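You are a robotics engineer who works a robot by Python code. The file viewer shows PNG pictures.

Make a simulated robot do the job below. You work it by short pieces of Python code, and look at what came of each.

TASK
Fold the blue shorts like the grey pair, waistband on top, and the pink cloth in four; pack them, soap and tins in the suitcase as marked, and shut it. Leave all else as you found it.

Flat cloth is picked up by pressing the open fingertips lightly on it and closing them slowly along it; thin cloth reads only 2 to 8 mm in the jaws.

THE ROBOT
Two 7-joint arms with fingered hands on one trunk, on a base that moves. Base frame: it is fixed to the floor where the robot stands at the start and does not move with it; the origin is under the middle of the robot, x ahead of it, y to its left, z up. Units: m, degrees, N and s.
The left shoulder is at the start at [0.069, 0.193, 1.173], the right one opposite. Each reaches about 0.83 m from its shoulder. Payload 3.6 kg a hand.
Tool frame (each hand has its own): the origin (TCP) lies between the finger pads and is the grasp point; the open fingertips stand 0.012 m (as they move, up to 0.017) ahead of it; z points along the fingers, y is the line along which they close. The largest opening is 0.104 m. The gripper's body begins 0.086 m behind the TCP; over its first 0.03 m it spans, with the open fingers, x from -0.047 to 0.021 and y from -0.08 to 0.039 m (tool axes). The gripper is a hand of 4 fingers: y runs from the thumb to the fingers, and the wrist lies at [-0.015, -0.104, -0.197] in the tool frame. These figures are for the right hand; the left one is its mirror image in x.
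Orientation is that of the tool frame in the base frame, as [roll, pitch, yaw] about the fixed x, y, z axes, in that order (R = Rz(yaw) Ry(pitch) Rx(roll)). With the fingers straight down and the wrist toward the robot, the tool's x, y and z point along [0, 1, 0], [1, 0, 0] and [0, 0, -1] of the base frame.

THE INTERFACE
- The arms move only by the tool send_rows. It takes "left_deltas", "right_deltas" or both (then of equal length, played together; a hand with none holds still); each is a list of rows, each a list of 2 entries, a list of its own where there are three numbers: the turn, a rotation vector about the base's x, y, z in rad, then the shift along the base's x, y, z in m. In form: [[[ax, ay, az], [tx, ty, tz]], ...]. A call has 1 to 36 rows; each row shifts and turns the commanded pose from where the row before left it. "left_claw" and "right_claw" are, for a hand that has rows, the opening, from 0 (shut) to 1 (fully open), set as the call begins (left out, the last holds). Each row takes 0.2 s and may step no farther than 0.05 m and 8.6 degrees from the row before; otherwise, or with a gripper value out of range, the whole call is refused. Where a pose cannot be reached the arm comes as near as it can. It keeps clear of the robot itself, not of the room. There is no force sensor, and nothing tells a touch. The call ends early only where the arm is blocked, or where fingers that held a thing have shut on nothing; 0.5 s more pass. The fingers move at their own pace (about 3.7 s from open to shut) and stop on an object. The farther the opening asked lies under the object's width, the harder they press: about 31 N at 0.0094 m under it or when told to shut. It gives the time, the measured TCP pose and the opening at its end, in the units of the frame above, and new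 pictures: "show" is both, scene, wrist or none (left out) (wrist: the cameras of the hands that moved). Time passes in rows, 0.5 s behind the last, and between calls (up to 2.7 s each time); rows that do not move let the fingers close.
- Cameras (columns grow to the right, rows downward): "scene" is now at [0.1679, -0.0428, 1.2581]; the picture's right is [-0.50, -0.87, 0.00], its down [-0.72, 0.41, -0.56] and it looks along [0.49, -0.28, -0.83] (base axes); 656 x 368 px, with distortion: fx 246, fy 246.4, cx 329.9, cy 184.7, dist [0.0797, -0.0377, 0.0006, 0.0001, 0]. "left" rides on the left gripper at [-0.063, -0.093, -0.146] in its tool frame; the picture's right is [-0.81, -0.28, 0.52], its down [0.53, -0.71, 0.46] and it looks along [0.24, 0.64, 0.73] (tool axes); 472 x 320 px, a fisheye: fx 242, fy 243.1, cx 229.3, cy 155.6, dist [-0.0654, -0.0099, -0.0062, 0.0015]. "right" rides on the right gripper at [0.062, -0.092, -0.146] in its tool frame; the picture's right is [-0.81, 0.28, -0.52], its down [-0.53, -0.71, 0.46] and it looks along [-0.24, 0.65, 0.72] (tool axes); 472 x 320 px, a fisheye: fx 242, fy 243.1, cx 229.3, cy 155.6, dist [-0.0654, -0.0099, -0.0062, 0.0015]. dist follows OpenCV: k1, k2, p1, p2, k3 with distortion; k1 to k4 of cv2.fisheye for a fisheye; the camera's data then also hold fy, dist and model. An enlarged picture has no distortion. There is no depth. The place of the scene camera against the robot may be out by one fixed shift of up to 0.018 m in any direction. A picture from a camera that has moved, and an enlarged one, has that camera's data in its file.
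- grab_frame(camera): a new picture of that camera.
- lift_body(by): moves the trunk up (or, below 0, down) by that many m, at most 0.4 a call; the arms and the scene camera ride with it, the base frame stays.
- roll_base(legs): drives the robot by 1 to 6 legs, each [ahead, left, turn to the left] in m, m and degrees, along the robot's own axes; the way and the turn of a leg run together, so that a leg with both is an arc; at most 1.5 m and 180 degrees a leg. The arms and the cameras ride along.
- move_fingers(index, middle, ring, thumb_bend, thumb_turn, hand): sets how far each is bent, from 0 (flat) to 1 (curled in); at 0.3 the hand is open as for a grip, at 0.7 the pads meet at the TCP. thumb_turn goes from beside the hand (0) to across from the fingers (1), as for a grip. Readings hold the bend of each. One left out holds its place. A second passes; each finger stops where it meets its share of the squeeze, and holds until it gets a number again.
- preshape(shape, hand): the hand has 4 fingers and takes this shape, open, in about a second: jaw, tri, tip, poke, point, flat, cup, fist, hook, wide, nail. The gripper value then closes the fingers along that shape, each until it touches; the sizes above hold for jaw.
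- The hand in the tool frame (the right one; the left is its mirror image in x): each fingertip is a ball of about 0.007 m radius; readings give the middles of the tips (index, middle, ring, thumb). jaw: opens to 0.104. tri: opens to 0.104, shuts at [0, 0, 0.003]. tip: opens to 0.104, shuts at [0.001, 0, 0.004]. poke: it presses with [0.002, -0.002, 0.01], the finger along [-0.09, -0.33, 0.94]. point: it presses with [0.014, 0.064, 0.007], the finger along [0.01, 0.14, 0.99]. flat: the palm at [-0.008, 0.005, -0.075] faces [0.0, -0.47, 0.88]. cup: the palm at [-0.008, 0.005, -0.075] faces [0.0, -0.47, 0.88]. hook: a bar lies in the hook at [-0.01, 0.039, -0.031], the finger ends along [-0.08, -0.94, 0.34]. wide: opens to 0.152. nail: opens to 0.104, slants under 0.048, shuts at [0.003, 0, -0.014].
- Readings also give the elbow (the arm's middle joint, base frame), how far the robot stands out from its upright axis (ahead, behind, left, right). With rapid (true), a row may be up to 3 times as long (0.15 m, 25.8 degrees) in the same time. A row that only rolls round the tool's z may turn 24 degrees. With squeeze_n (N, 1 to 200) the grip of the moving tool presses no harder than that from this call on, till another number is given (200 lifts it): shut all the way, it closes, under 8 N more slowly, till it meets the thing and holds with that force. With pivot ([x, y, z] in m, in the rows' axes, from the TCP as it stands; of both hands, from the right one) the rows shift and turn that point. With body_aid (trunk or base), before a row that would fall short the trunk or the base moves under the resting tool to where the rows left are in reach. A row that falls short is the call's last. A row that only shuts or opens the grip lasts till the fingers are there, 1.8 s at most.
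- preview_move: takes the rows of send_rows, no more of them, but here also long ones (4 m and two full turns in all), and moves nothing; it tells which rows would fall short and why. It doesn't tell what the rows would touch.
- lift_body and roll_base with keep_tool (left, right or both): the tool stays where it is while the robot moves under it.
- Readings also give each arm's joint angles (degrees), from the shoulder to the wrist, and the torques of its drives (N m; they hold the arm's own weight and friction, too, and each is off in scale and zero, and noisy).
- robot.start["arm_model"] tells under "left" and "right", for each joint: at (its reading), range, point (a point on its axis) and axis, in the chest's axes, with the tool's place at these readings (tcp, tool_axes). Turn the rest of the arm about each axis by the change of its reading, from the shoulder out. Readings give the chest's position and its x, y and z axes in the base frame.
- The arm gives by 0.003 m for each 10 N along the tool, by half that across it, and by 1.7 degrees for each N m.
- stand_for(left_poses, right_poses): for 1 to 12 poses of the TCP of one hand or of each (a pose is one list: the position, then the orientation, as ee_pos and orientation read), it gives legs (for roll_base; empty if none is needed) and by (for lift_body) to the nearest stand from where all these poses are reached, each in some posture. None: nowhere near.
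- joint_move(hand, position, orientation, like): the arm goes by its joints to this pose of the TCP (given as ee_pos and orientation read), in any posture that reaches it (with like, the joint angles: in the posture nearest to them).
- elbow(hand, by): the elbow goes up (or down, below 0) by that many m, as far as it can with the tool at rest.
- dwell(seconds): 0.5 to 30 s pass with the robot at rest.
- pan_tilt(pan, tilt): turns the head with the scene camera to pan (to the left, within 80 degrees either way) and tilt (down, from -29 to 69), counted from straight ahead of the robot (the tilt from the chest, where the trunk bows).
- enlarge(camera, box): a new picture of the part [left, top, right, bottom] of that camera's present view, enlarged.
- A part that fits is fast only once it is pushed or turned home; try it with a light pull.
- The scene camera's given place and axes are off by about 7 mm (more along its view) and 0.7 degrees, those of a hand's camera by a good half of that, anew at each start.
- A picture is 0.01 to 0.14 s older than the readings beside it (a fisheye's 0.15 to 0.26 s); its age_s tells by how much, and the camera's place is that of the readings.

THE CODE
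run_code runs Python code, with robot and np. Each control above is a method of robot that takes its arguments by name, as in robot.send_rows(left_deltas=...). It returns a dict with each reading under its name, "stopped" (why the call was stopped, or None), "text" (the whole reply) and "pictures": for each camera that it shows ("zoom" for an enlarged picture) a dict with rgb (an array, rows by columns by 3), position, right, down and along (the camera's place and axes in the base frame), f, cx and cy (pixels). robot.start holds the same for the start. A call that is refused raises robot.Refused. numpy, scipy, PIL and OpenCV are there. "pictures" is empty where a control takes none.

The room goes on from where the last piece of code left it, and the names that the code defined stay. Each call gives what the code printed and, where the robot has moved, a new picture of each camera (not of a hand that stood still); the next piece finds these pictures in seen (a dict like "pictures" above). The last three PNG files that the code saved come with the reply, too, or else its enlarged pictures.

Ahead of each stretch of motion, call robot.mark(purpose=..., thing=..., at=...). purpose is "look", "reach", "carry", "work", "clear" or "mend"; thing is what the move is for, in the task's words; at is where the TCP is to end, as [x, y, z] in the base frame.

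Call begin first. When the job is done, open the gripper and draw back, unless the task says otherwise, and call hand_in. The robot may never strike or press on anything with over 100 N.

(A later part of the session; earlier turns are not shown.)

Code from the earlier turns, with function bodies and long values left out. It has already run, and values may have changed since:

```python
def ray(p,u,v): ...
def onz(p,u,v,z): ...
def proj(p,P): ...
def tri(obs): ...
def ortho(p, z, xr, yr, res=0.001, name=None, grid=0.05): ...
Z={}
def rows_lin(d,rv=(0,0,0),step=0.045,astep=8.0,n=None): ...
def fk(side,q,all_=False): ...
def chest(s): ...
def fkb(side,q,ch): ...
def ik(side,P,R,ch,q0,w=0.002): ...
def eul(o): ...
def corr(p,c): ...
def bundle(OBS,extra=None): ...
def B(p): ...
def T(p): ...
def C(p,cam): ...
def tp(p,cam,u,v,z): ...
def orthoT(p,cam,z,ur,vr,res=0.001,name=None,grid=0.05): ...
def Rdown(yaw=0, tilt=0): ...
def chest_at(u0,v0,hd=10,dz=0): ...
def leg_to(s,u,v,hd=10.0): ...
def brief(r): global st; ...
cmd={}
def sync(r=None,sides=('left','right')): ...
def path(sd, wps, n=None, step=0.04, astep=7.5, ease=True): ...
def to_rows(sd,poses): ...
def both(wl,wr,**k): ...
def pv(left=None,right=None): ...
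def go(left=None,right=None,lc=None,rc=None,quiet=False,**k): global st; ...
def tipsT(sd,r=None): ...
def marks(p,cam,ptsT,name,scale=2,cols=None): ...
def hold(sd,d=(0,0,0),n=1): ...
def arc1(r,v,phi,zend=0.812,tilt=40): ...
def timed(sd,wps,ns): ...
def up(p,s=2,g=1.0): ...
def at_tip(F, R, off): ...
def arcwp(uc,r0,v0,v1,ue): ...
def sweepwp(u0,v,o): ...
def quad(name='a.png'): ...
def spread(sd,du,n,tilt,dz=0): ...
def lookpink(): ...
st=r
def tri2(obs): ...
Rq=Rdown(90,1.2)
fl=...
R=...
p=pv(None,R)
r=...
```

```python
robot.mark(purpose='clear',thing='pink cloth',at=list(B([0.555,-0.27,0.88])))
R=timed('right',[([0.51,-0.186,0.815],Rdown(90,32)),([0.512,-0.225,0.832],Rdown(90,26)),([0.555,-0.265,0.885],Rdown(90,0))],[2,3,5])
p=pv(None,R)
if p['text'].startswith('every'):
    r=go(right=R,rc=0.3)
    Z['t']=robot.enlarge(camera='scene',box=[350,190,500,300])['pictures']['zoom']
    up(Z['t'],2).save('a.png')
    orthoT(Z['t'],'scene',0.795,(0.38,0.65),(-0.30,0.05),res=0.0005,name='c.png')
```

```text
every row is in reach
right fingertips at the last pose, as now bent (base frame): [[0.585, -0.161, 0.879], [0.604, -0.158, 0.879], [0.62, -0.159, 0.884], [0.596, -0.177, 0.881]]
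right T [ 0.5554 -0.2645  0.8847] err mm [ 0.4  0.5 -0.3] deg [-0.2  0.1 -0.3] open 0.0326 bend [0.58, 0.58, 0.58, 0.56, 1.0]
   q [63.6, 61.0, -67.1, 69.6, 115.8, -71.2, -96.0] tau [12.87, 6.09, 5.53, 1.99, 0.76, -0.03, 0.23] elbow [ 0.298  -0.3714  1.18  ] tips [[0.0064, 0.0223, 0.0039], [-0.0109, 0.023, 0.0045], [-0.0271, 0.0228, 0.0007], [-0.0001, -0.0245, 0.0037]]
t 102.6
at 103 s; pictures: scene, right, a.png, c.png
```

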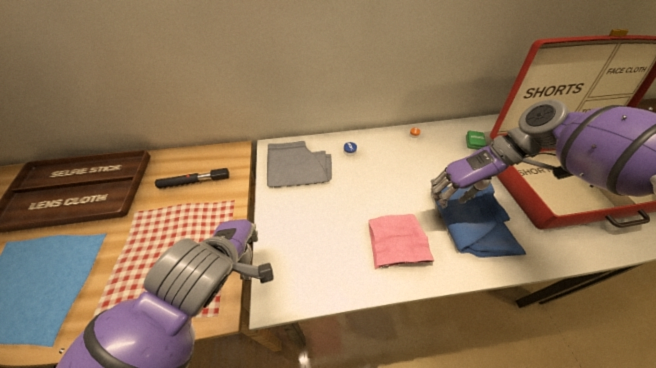

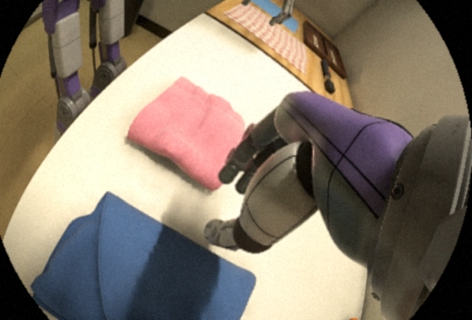

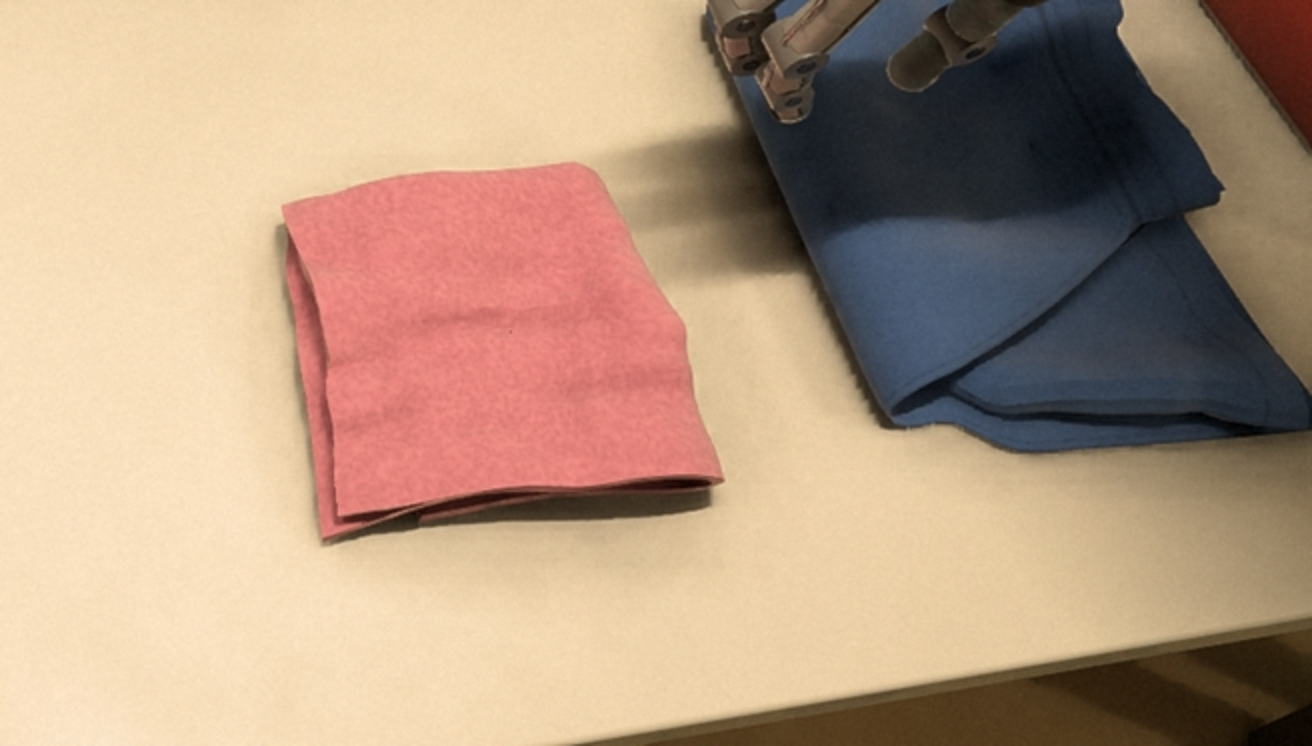

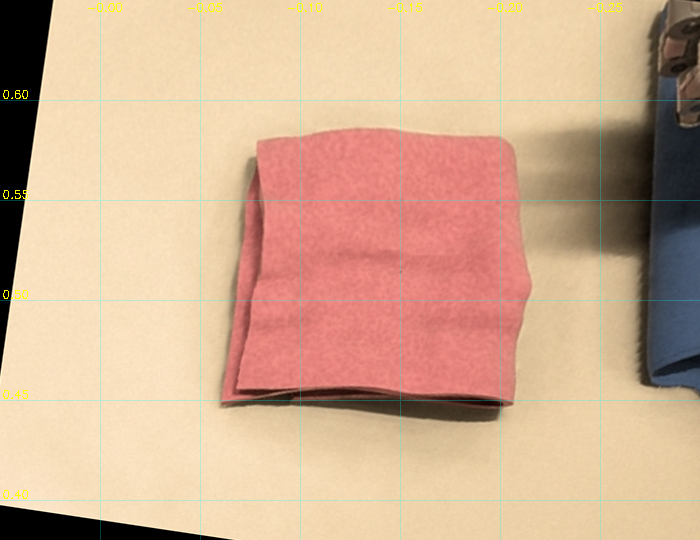

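```python
robot.mark(purpose='reach',thing='blue shorts, folded edge',at=list(B([0.555,-0.293,0.80])))
lg=leg_to(st,0.18,-0.42);print(lg)
r=robot.roll_base(legs=[lg],keep_tool='both');brief(r);sync()
PD=r['pictures']['scene']
Z['t']=robot.enlarge(camera='scene',box=[120,170,340,340])['pictures']['zoom']
orthoT(PD,'scene',0.795,(0.36,1.0),(-1.0,0.0),res=0.001,name='a.png');
```

```text
[0.05219955821382651, -0.504592406431115, 0.5]
t 110.1 stopped None
left T [0.4917 0.2108 0.8747] ori [179.9, 0.1, 99.7] open 0.0651 q [-42.3, 70.8, 25.4, 105.5, 59.3, -26.3, 14.8] elbowT [0.1336 0.2334 1.212 ]
right T [ 0.5549 -0.2647  0.8842] ori [180.0, -0.1, -170.1] open 0.0326 q [69.5, 35.6, -81.9, 98.6, 81.6, -50.2, -35.9] elbowT [ 0.4184 -0.6099  1.136 ]
base [ 0.1661 -0.258 ] 9.7 out [0.46, 0.26, 0.58, 0.42]
at 110 s; pictures: scene, a.png
```

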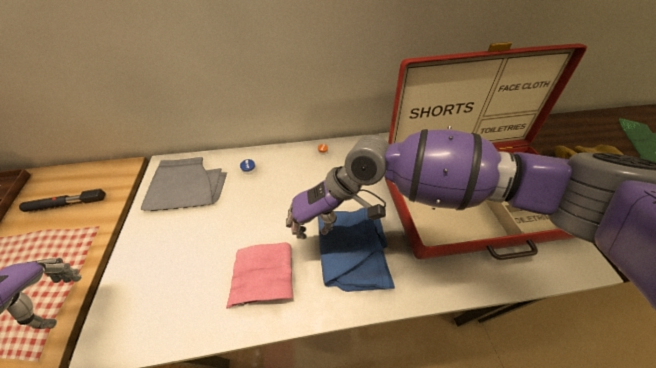

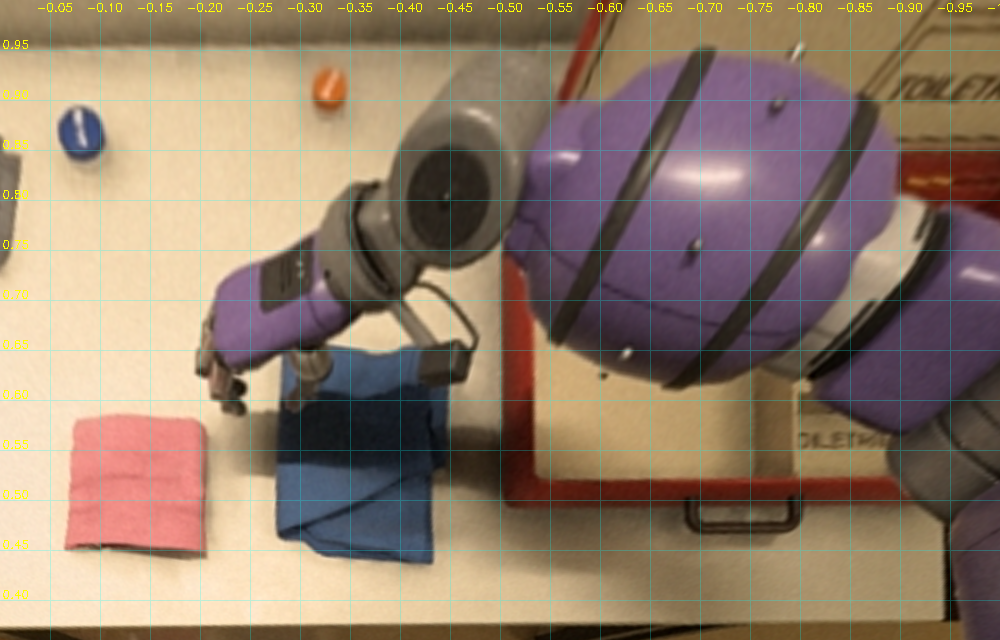

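```python
print(st['text'])
print(T(chest(st)[0]))
```

```text
clock: 110.1
left_ee_pos: [0.4476, 0.293, 0.8747]
left_orientation: [179.9, 0.1, 99.7]
left_opening: 0.0651
left_shape: fingers
left_bend: [0.45, 0.45, 0.45, 0.46, 1.0]
left_fingertips: [[-0.0048, 0.0388, 0.0038], [0.0107, 0.0403, 0.0037], [0.0269, 0.0405, -0.0002], [0.0031, -0.0402, 0.0034]]
left_joint angles: [-42.3, 70.8, 25.4, 105.5, 59.3, -26.3, 14.8]
left_joint torques: [3.56, 6.01, 5.05, 2.62, 0.05, 0.62, 0.08]
left_elbow: [0.091, 0.253, 1.212]
right_ee_pos: [0.5924, -0.1643, 0.8842]
right_orientation: [180.0, -0.1, -170.1]
right_opening: 0.0326
right_shape: jaw
right_bend: [0.58, 0.58, 0.58, 0.56, 1.0]
right_fingertips: [[0.0064, 0.0223, 0.0039], [-0.0109, 0.023, 0.0045], [-0.0271, 0.0228, 0.0007], [-0.0001, -0.0245, 0.0037]]
right_joint angles: [69.5, 35.6, -81.9, 98.6, 81.6, -50.2, -35.9]
right_joint torques: [14.04, -0.02, 6.08, 3.87, 0.48, 0.57, 0.19]
right_elbow: [0.518, -0.528, 1.136]
trunk travel left (down, up): [-0.507, 0.029]
robot x, y, heading: [0.2084, -0.2252, 9.7]
stands out: [0.46, 0.26, 0.58, 0.42]
chest position: [0.2164, -0.2239, 1.2897]
chest axes: [[0.9565, 0.1664, -0.2395], [-0.1714, 0.9852, -0.0001], [0.236, 0.0412, 0.9709]]
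head pan, tilt: [-8.1, 52.0]
cut short: leg 1
[ 0.1742 -0.2581  1.2897]
at 110 s; pictures: none, as the robot has not moved
```

```python
lg=leg_to(st,0.18,-0.42);print(lg)
r=robot.roll_base(legs=[lg],keep_tool='right');brief(r);sync()
print([l for l in r['text'].split('\n') if 'cut' in l or 'bump' in l])
PD=r['pictures']['scene']
Z['t']=robot.enlarge(camera='scene',box=[130,190,340,330])['pictures']['zoom']
orthoT(Z['t'],'scene',0.797,(0.40,0.70),(-0.50,-0.03),res=0.0005,name='a.png');
Z['h2']=robot.enlarge(camera='right',box=[20,150,270,320])['pictures']['zoom'];up(Z['h2'],2,0.7).save('b.png')
```

```text
[0.014295803629424208, -0.16199632775752087, 0.3000000000000007]
t 114.0 stopped None
left T [0.5042 0.0491 0.8747] ori [180.0, 0.1, 99.9] open 0.0651 q [-42.2, 70.9, 25.2, 105.5, 59.3, -26.3, 14.9] elbowT [0.1465 0.0706 1.213 ]
right T [ 0.5547 -0.2661  0.8844] ori [-179.9, -0.2, -170.4] open 0.0326 q [70.5, 10.3, -84.7, 85.3, 69.2, -50.9, -19.4] elbowT [ 0.4699 -0.6403  1.116 ]
base [ 0.1794 -0.4225] 10.1 out [0.45, 0.26, 0.58, 0.28]
[]
at 114 s; pictures: scene, left, a.png, b.png
```

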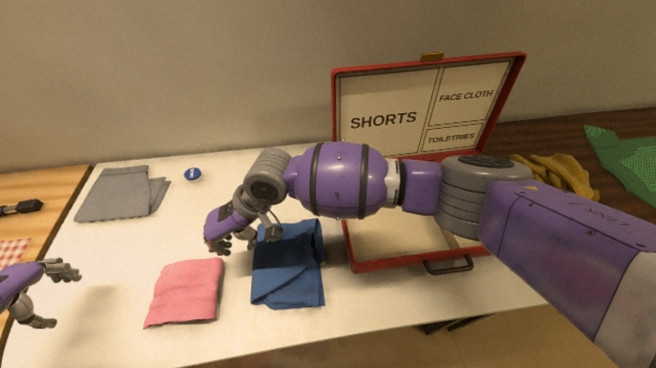

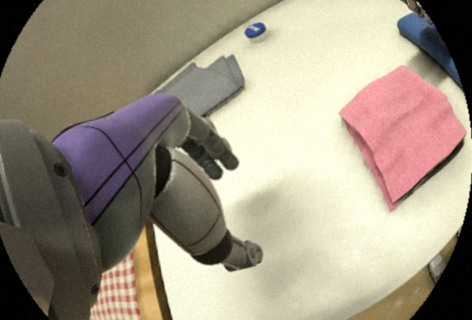

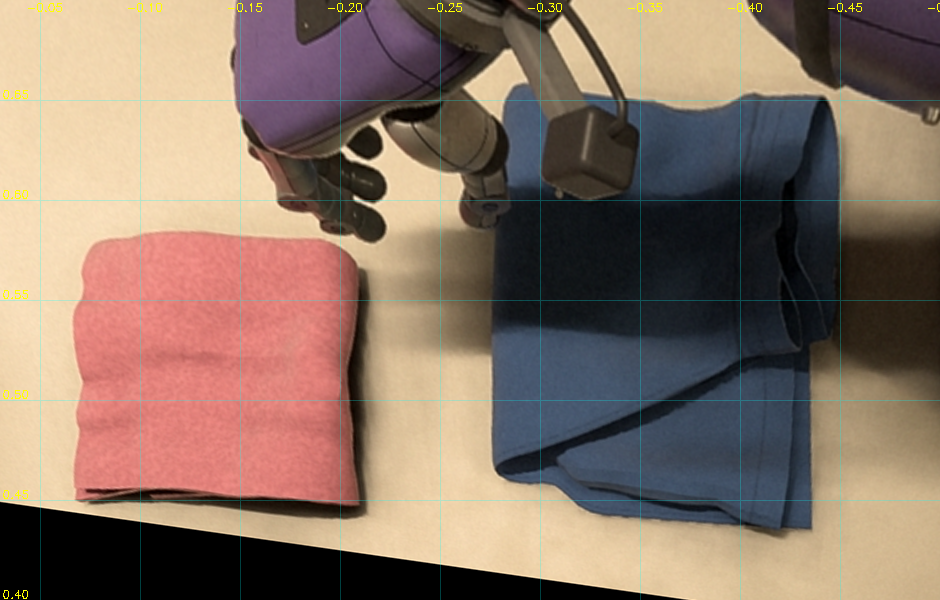

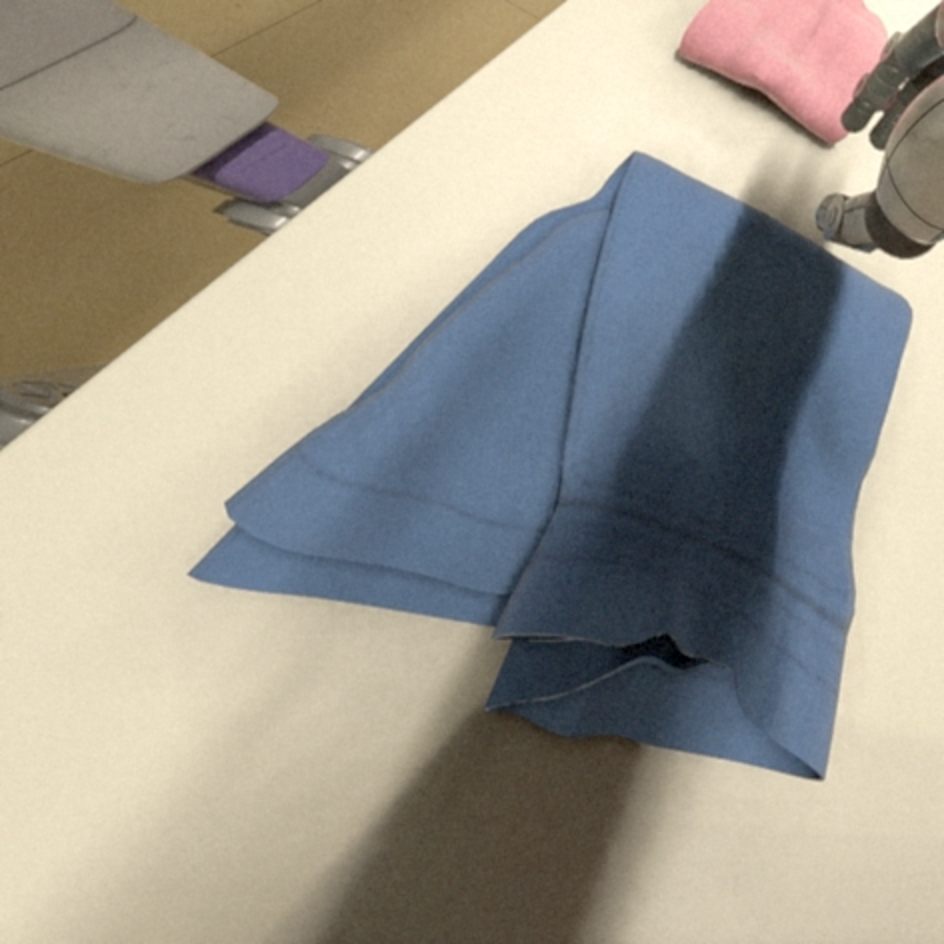

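```python
Rw=Rdown(90,-8)
R=timed('right',[([0.555,-0.288,0.83],Rw),([0.555,-0.293,0.803],Rw),([0.555,-0.293,0.7965],Rw)],[3,2,2])
sv=dict(cmd);cmd['right']=R[-1]
R2=timed('right',[([0.555,-0.315,0.797],Rw),([0.57,-0.36,0.90],Rdown(90,-4)),([0.61,-0.45,1.04],Rdown(90,0)),([0.64,-0.60,1.05],Rdown(90,0)),([0.64,-0.72,1.0],Rdown(90,-10)),([0.64,-0.66,0.91],Rdown(90,-20)),([0.64,-0.565,0.83],Rdown(90,-10))],[1,3,4,4,4,4,4])
cmd.update(sv)
p=pv(None,R+R2)
r=go(right=R,rc=0.46)
print(tipsT('right'))
Z['h2']=robot.enlarge(camera='right',box=[130,110,300,280])['pictures']['zoom'];up(Z['h2'],1,0.6).save('b.png')
Z['h1']=robot.enlarge(camera='left',box=[400,0,450,60])['pictures']['zoom'];up(Z['h1'],1,0.7).save('a.png')
```

```text
every row is in reach
right fingertips at the last pose, as now bent (base frame): [[0.719, -0.425, 0.822], [0.735, -0.422, 0.822], [0.751, -0.418, 0.826], [0.733, -0.469, 0.831]]
right T [ 0.5549 -0.2927  0.7966] err mm [-0.1  0.3  0.1] deg [ 0.1 -0.1  0. ] open 0.0477 bend [0.52, 0.52, 0.52, 0.5, 1.0]
   q [65.5, 6.7, -89.0, 72.6, 66.6, -49.2, -25.8] tau [13.85, -3.33, 4.67, 4.09, 0.32, 0.49, 0.23] elbow [ 0.4532 -0.6201  1.092 ] tips [[0.0061, 0.03, 0.0032], [-0.0106, 0.0309, 0.0039], [-0.0261, 0.0316, 0.0003], [0.0001, -0.0324, 0.0032]]
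t 115.9
[[ 0.5488 -0.2634  0.7893]
 [ 0.5655 -0.2626  0.7885]
 [ 0.581  -0.2614  0.792 ]
 [ 0.5548 -0.3252  0.7979]]
at 116 s; pictures: scene, right, b.png, a.png
```

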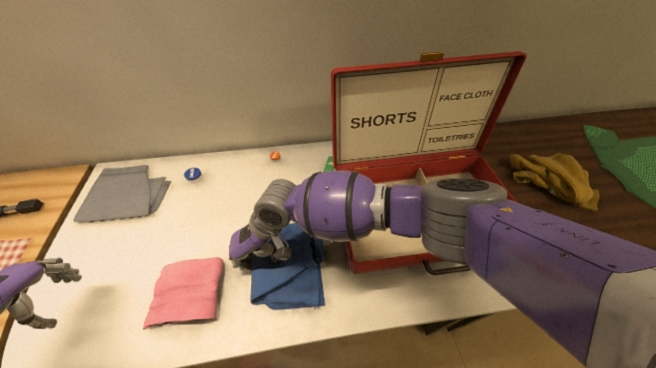

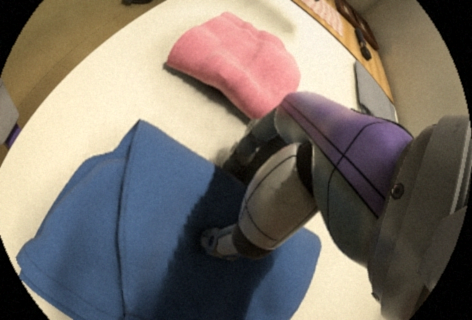

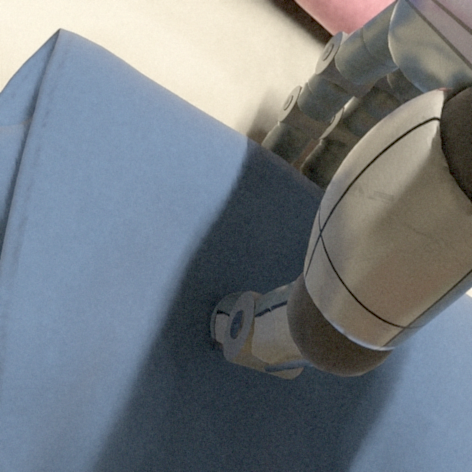

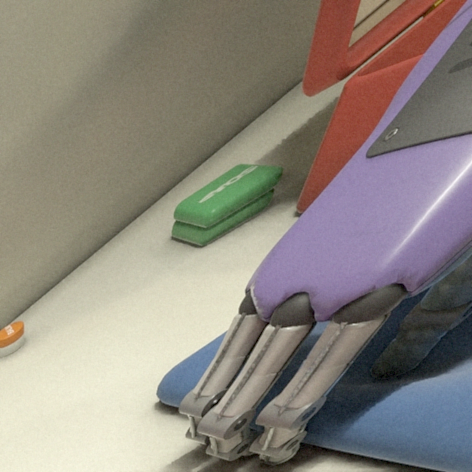

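```python
R=timed('right',[([0.555,-0.294,0.7948],Rdown(90,-8)),([0.555,-0.304,0.7948],Rdown(90,-11.5)),([0.555,-0.312,0.795],Rdown(90,-17))],[1,4,3]);R+=[R[-1]]*2
r=go(right=R,rc=0)
print(tipsT('right'))
Z['h2']=robot.enlarge(camera='right',box=[130,110,300,280])['pictures']['zoom'];up(Z['h2'],1,0.6).save('b.png')
Z['h1']=robot.enlarge(camera='left',box=[405,10,455,70])['pictures']['zoom'];up(Z['h1'],1,0.7).save('a.png')
Z['t']=robot.enlarge(camera='scene',box=[225,215,335,315])['pictures']['zoom'];up(Z['t'],2,0.7).save('c.png')
```

```text
right T [ 0.5549 -0.3124  0.7962] err mm [-0.1 -0.4  1.2] deg [ 0.  -0.1  0. ] open 0.0 bend [0.7, 0.71, 0.72, 0.64, 1.0]
   q [68.1, 4.5, -91.4, 71.6, 64.0, -56.8, -21.0] tau [13.18, -3.72, 4.14, 3.84, 0.28, 0.59, 0.23] elbow [ 0.4614 -0.6084  1.1019] tips [[0.0067, 0.0014, 0.004], [-0.0119, 0.0023, 0.0043], [-0.0275, 0.0015, 0.0], [0.0002, -0.0168, 0.0042]]
t 118.4
[[ 0.5482 -0.3122  0.792 ]
 [ 0.5668 -0.3115  0.7914]
 [ 0.5824 -0.311   0.7958]
 [ 0.5547 -0.3297  0.7971]]
at 119 s; pictures: scene, right, b.png, a.png, c.png
```

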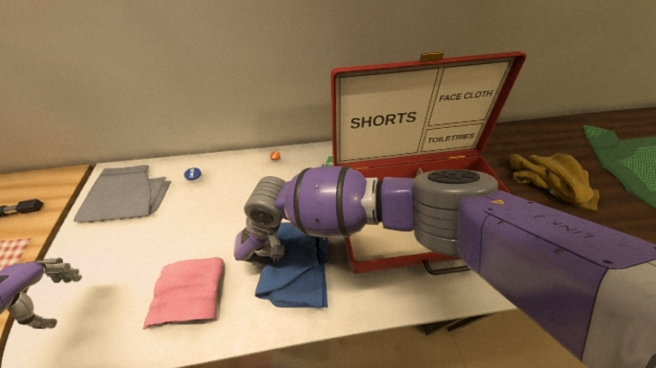

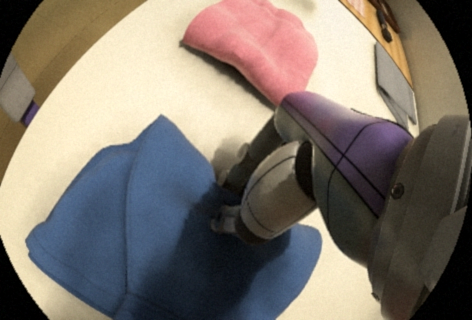

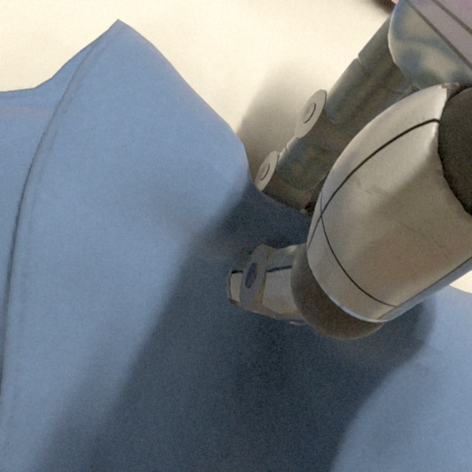

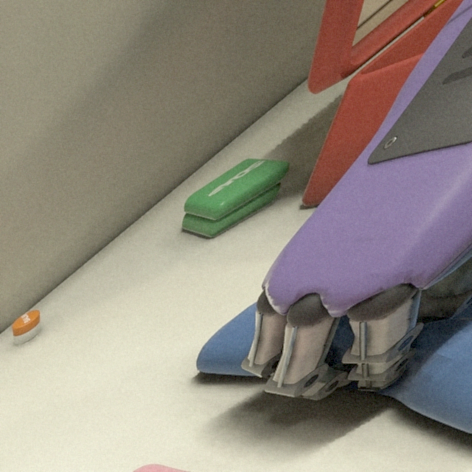

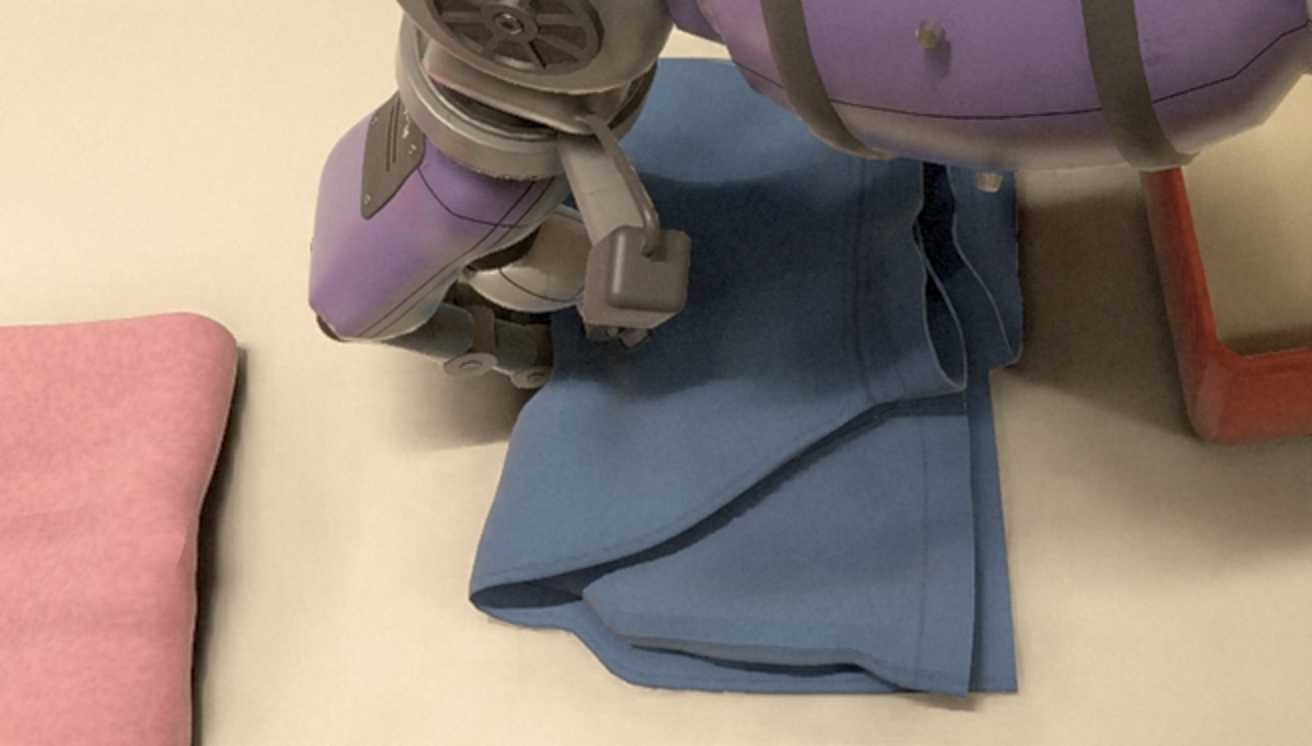

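```python
robot.mark(purpose='carry',thing='blue shorts, to the SHORTS compartment',at=list(B([0.635,-0.57,0.83])))
R=timed('right',[([0.555,-0.316,0.82],Rdown(90,-17)),([0.558,-0.35,0.89],Rdown(90,-12)),([0.575,-0.39,0.98],Rdown(90,-5))],[2,3,4])
p=pv(None,R)
r=go(right=R)
Z['h2']=robot.enlarge(camera='right',box=[80,80,320,320])['pictures']['zoom'];up(Z['h2'],1,0.6).save('b.png')
Z['t']=robot.enlarge(camera='scene',box=[215,120,415,300])['pictures']['zoom'];up(Z['t'],2,0.7).save('c.png')
Z['h1']=robot.enlarge(camera='left',box=[400,0,445,40])['pictures']['zoom'];up(Z['h1'],1,0.7).save('a.png')
```

```text
every row is in reach
right fingertips at the last pose, as now bent (base frame): [[0.628, -0.285, 0.976], [0.645, -0.28, 0.976], [0.661, -0.279, 0.98], [0.639, -0.3, 0.979]]
right T [ 0.5747 -0.3902  0.9805] err mm [-0.3 -0.2  0.5] deg [ 0.1 -0.1 -0.1] open 0.0 bend [0.71, 0.7, 0.71, 0.66, 1.0]
   q [80.2, 29.5, -78.8, 103.5, 80.8, -63.5, -20.8] tau [15.83, -1.37, 6.79, 2.73, 0.44, 0.77, 0.2] elbow [ 0.4713 -0.7421  1.176 ] tips [[0.006, 0.0007, 0.0041], [-0.0102, 0.0041, 0.0048], [-0.0284, 0.0014, 0.0006], [-0.0026, -0.0156, 0.004]]
t 121.3
at 122 s; pictures: scene, right, b.png, c.png, a.png
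```

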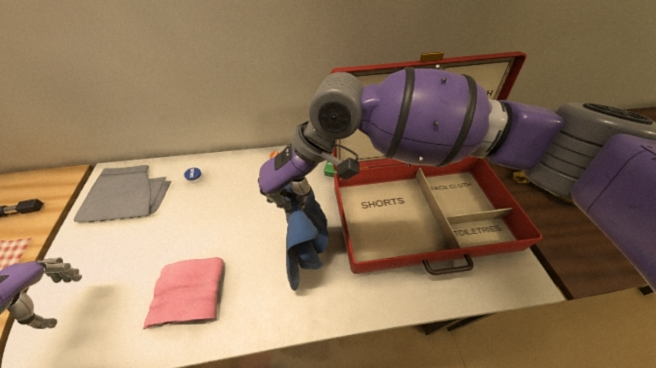

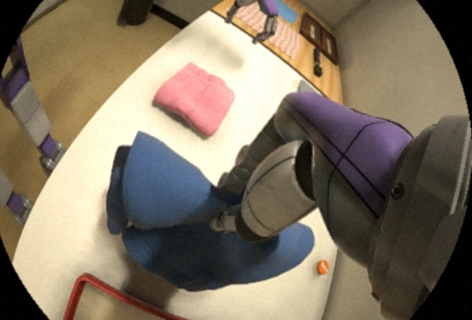

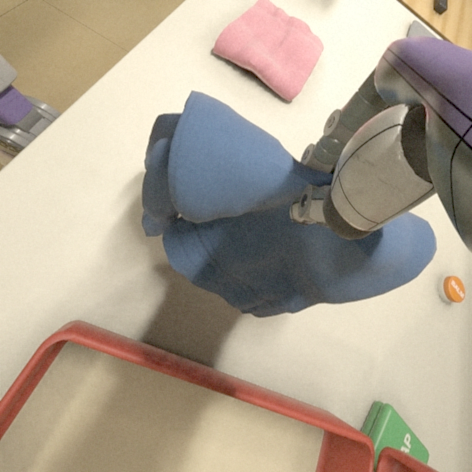

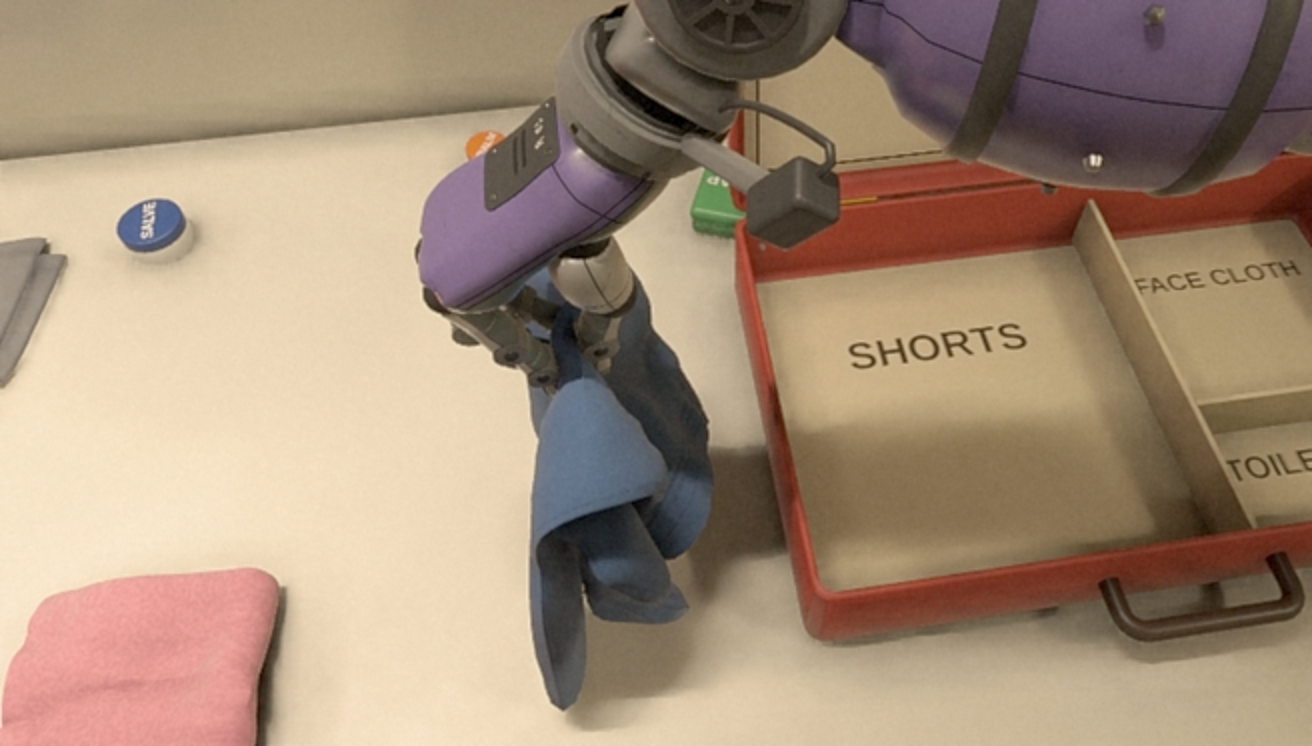

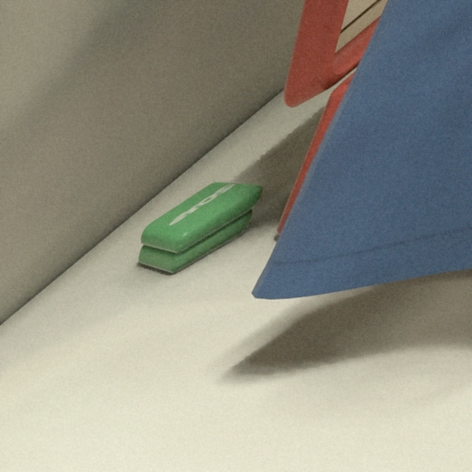

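```python
R=timed('right',[([0.605,-0.45,1.04],Rdown(90,-3)),([0.635,-0.62,1.05],Rdown(90,0)),([0.638,-0.77,1.02],Rdown(90,-8)),([0.638,-0.775,0.985],Rdown(90,-18)),([0.638,-0.715,0.938],Rdown(90,-26)),([0.638,-0.64,0.875],Rdown(90,-25)),([0.638,-0.585,0.83],Rdown(90,-17))],[3,5,5,3,4,4,5])
p=pv(None,R)
q=st['right_joint angles']
for P_,R__ in R[::4]:
    q,e,a,pts=ik('right',P_,R__,chest(st),q);print(np.round(q),round(e,4),T(pts[3]),T(pts[5]))
if p['text'].startswith('every'):
    r=go(right=R)
    Z['h2']=robot.enlarge(camera='right',box=[50,60,350,320])['pictures']['zoom'];up(Z['h2'],2,0.6).save('b.png')
    Z['t']=robot.enlarge(camera='scene',box=[320,150,500,285])['pictures']['zoom'];up(Z['t'],2,0.7).save('c.png')
```

```text
every row is in reach
right fingertips at the last pose, as now bent (base frame): [[0.724, -0.468, 0.827], [0.739, -0.462, 0.824], [0.757, -0.459, 0.829], [0.736, -0.481, 0.831]]
[ 82.  32. -76. 103.  85. -66. -23.] 0.0 [ 0.4705 -0.7532  1.1896] [ 0.6013 -0.4959  1.2112]
[ 83.  45. -68. 100.  99. -71. -41.] 0.0 [ 0.4343 -0.8152  1.2099] [ 0.6356 -0.6105  1.2468]
[ 80.  58. -63.  90. 109. -79. -63.] 0.0 [ 0.3843 -0.864   1.2233] [ 0.6511 -0.7545  1.2482]
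[ 80.  62. -65.  77. 107. -85. -79.] 0.0 [ 0.3653 -0.8776  1.2289] [ 0.6531 -0.8461  1.2298]
[ 78.  60. -69.  82.  94. -81. -72.] 0.0 [ 0.3733 -0.8701  1.2181] [ 0.6531 -0.7995  1.1947]
[ 76.  52. -74.  87.  83. -76. -58.] 0.0 [ 0.4013 -0.8404  1.1914] [ 0.6531 -0.705   1.1458]
[ 71.  42. -76.  83.  79. -70. -53.] 0.0 [ 0.4211 -0.8023  1.1566] [ 0.6531 -0.644   1.0863]
[ 67.  38. -75.  77.  81. -64. -57.] 0.0 [ 0.4233 -0.7817  1.1337] [ 0.6531 -0.6273  1.0492]
right T [ 0.6379 -0.5854  0.83  ] err mm [-0.1 -0.4 -0. ] deg [ 0.  -0.1  0. ] open 0.0 bend [0.71, 0.7, 0.71, 0.66, 1.0]
   q [67.7, 38.0, -76.5, 77.6, 81.5, -62.9, -56.6] tau [15.2, 1.79, 6.14, 3.45, 0.53, 0.45, 0.21] elbow [ 0.4246 -0.7826  1.136 ] tips [[0.0056, 0.0004, 0.0033], [-0.0102, 0.0041, 0.0048], [-0.0284, 0.0014, 0.0006], [-0.0026, -0.0156, 0.004]]
t 131.3
at 132 s; pictures: scene, right, b.png, c.png
```

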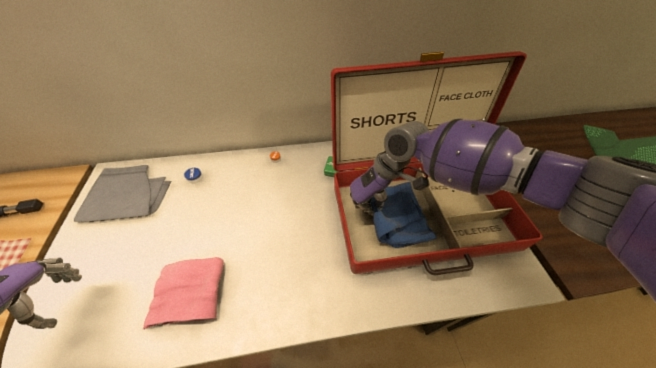

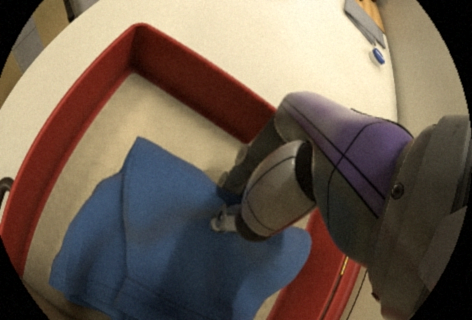

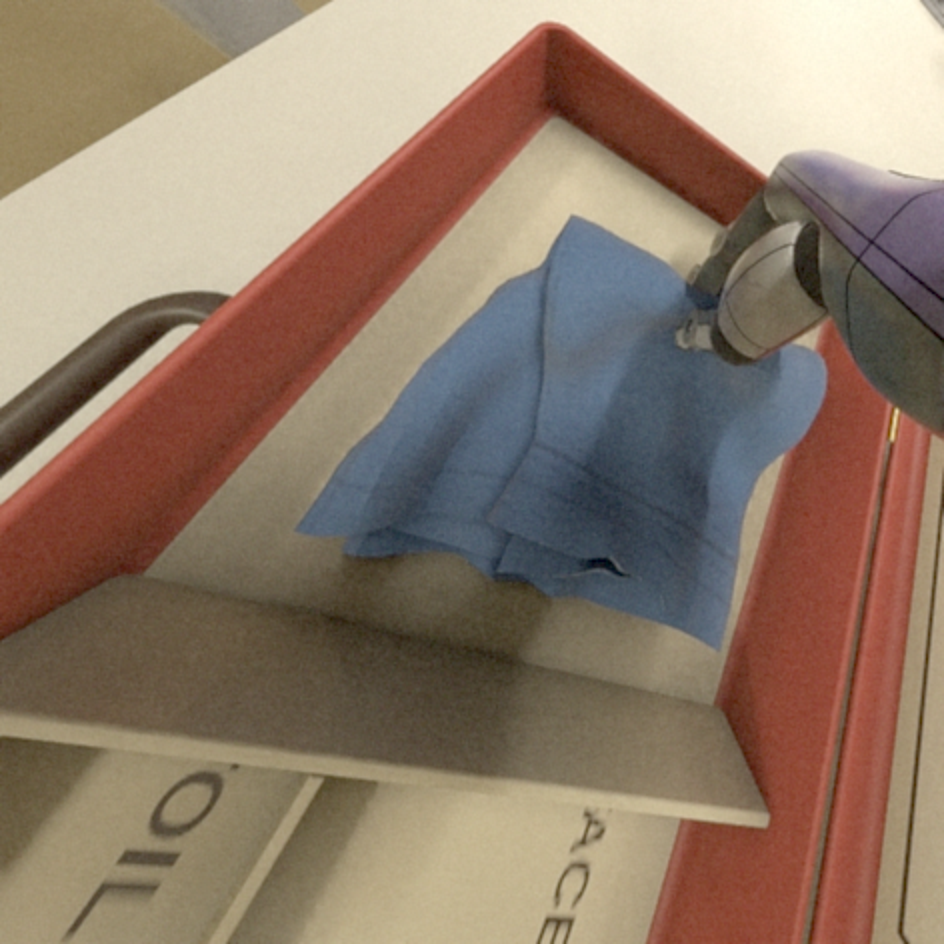

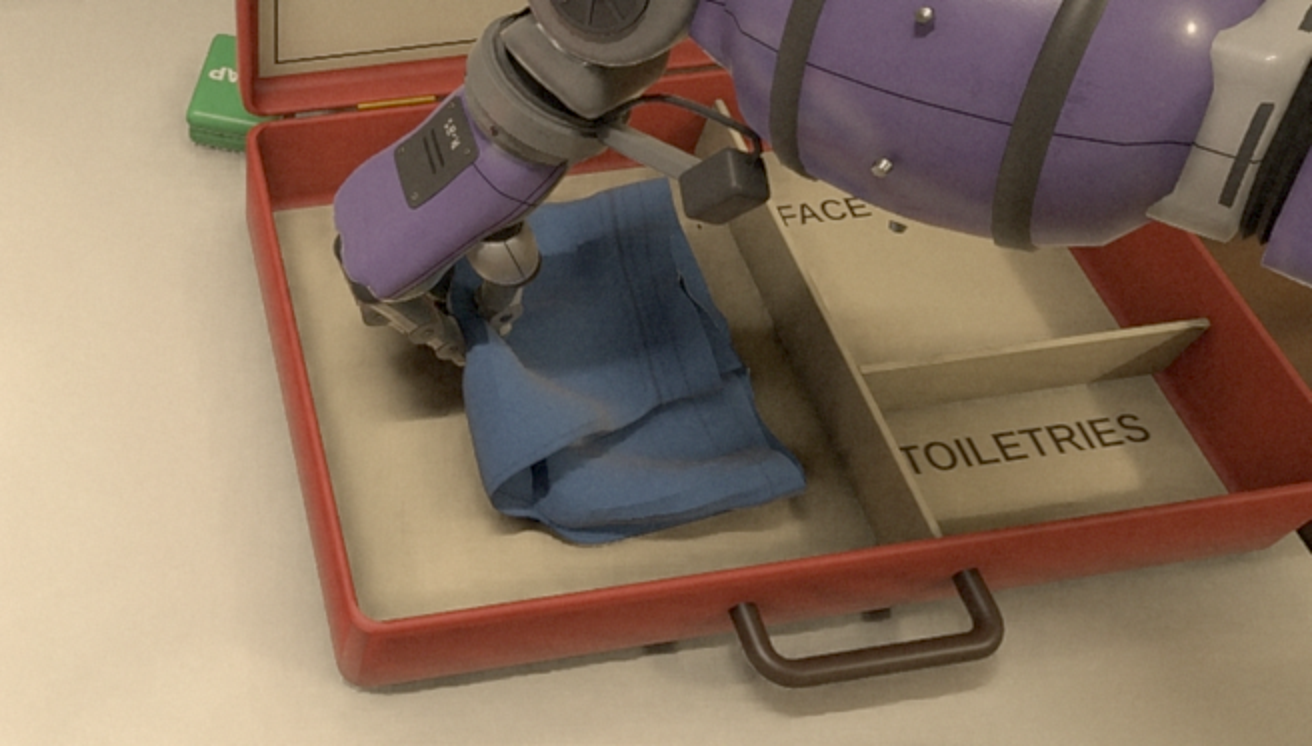

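```python
R=timed('right',[([0.633,-0.579,0.813],Rdown(90,-10))],[3])
r=go(right=R,quiet=True)
robot.mark(purpose='clear',thing='blue shorts',at=list(B([0.60,-0.50,0.92])))
R=timed('right',[([0.633,-0.575,0.816],Rdown(90,-6)),([0.633,-0.566,0.845],Rdown(90,0)),([0.625,-0.55,0.895],Rdown(90,2)),([0.59,-0.46,0.915],Rdown(90,2))],[3,3,2,3])
p=pv(None,R)
if p['text'].startswith('every'):
    r=go(right=R,rc=0.36)
    Z['h2']=robot.enlarge(camera='right',box=[120,220,330,320])['pictures']['zoom'];up(Z['h2'],1,0.6).save('b.png')
    Z['t']=robot.enlarge(camera='scene',box=[330,165,480,280])['pictures']['zoom'];up(Z['t'],2,0.7).save('c.png')
    orthoT(Z['t'],'scene',0.80,(0.48,0.78),(-0.80,-0.48),res=0.0005,name='a.png')
```

```text
right T [ 0.633  -0.5799  0.8136] err mm [ 0.  -0.9  0.6] deg [0.1 0.  0. ] open 0.0 bend [0.71, 0.7, 0.71, 0.66, 1.0]
t 134.3
every row is in reach
right fingertips at the last pose, as now bent (base frame): [[0.655, -0.351, 0.911], [0.67, -0.345, 0.909], [0.688, -0.344, 0.914], [0.665, -0.365, 0.911]]
right T [ 0.5899 -0.4597  0.9155] err mm [-0.1  0.3  0.5] deg [-0.2  0.  -0.1] open 0.0385 bend [0.55, 0.56, 0.56, 0.55, 1.0]
   q [65.8, 39.3, -70.7, 98.2, 86.5, -57.3, -43.5] tau [13.91, 0.79, 6.02, 3.59, 0.73, 0.62, 0.16] elbow [ 0.4173 -0.7894  1.134 ] tips [[0.0056, 0.0256, 0.0039], [-0.0096, 0.0262, 0.0044], [-0.0269, 0.0259, -0.0007], [0.0, -0.0271, 0.0028]]
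t 137.1
at 137 s; pictures: scene, right, b.png, c.png, a.png
```

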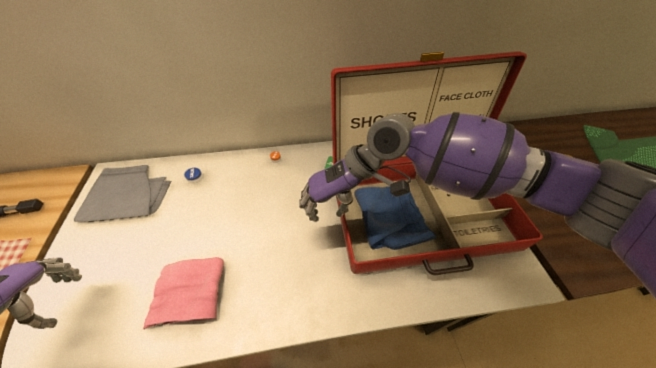

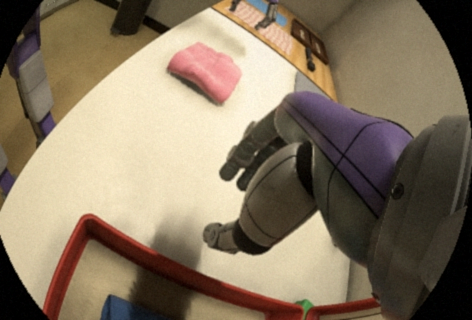

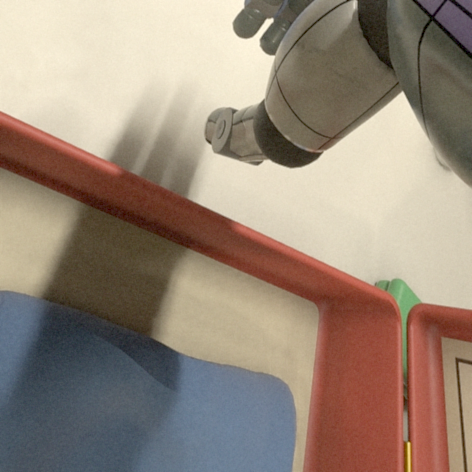

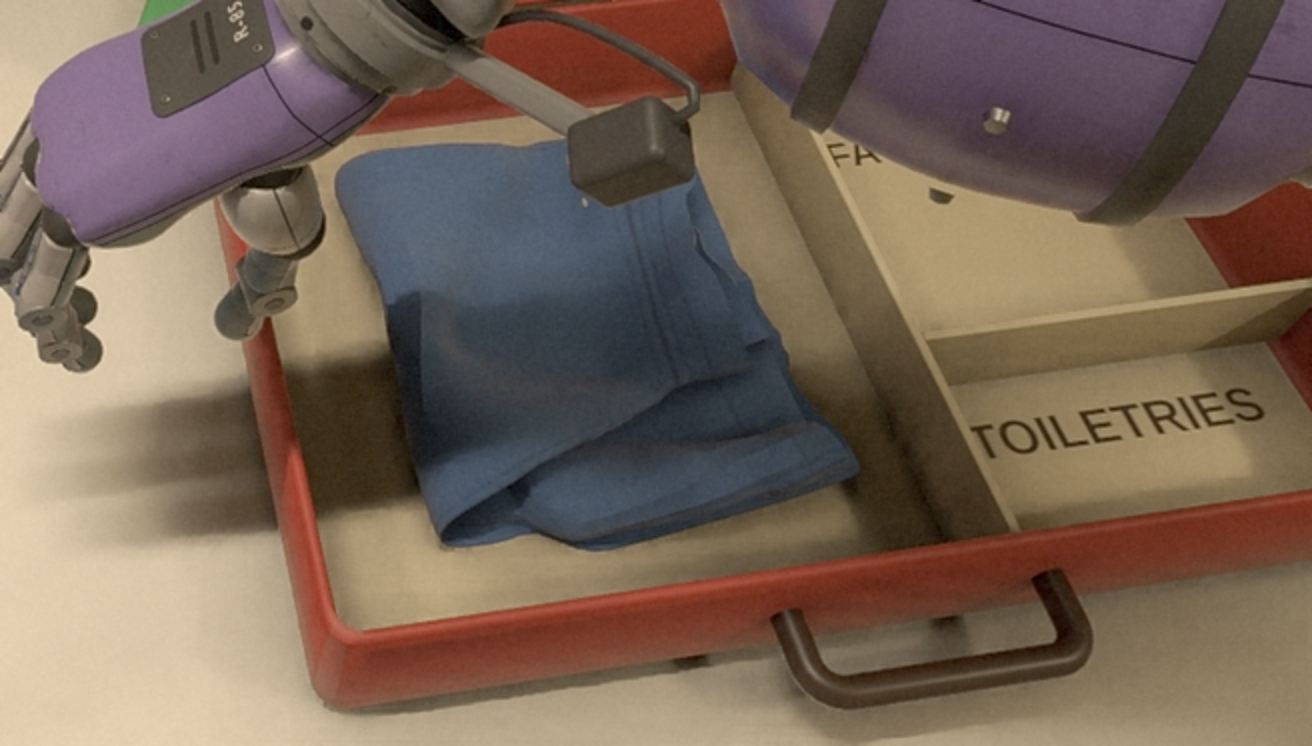

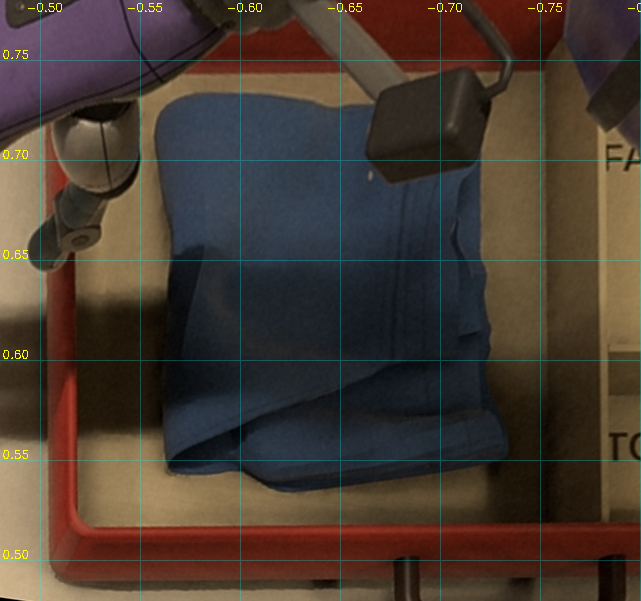

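```python
Z['t']=robot.enlarge(camera='scene',box=[362,210,442,258])['pictures']['zoom'];up(Z['t'],2,0.5).save('c.png')
Z['h2']=robot.enlarge(camera='right',box=[60,280,160,320])['pictures']['zoom'];up(Z['h2'],2,0.6).save('b.png')
```

```text
at 137 s; pictures: c.png, b.png
```

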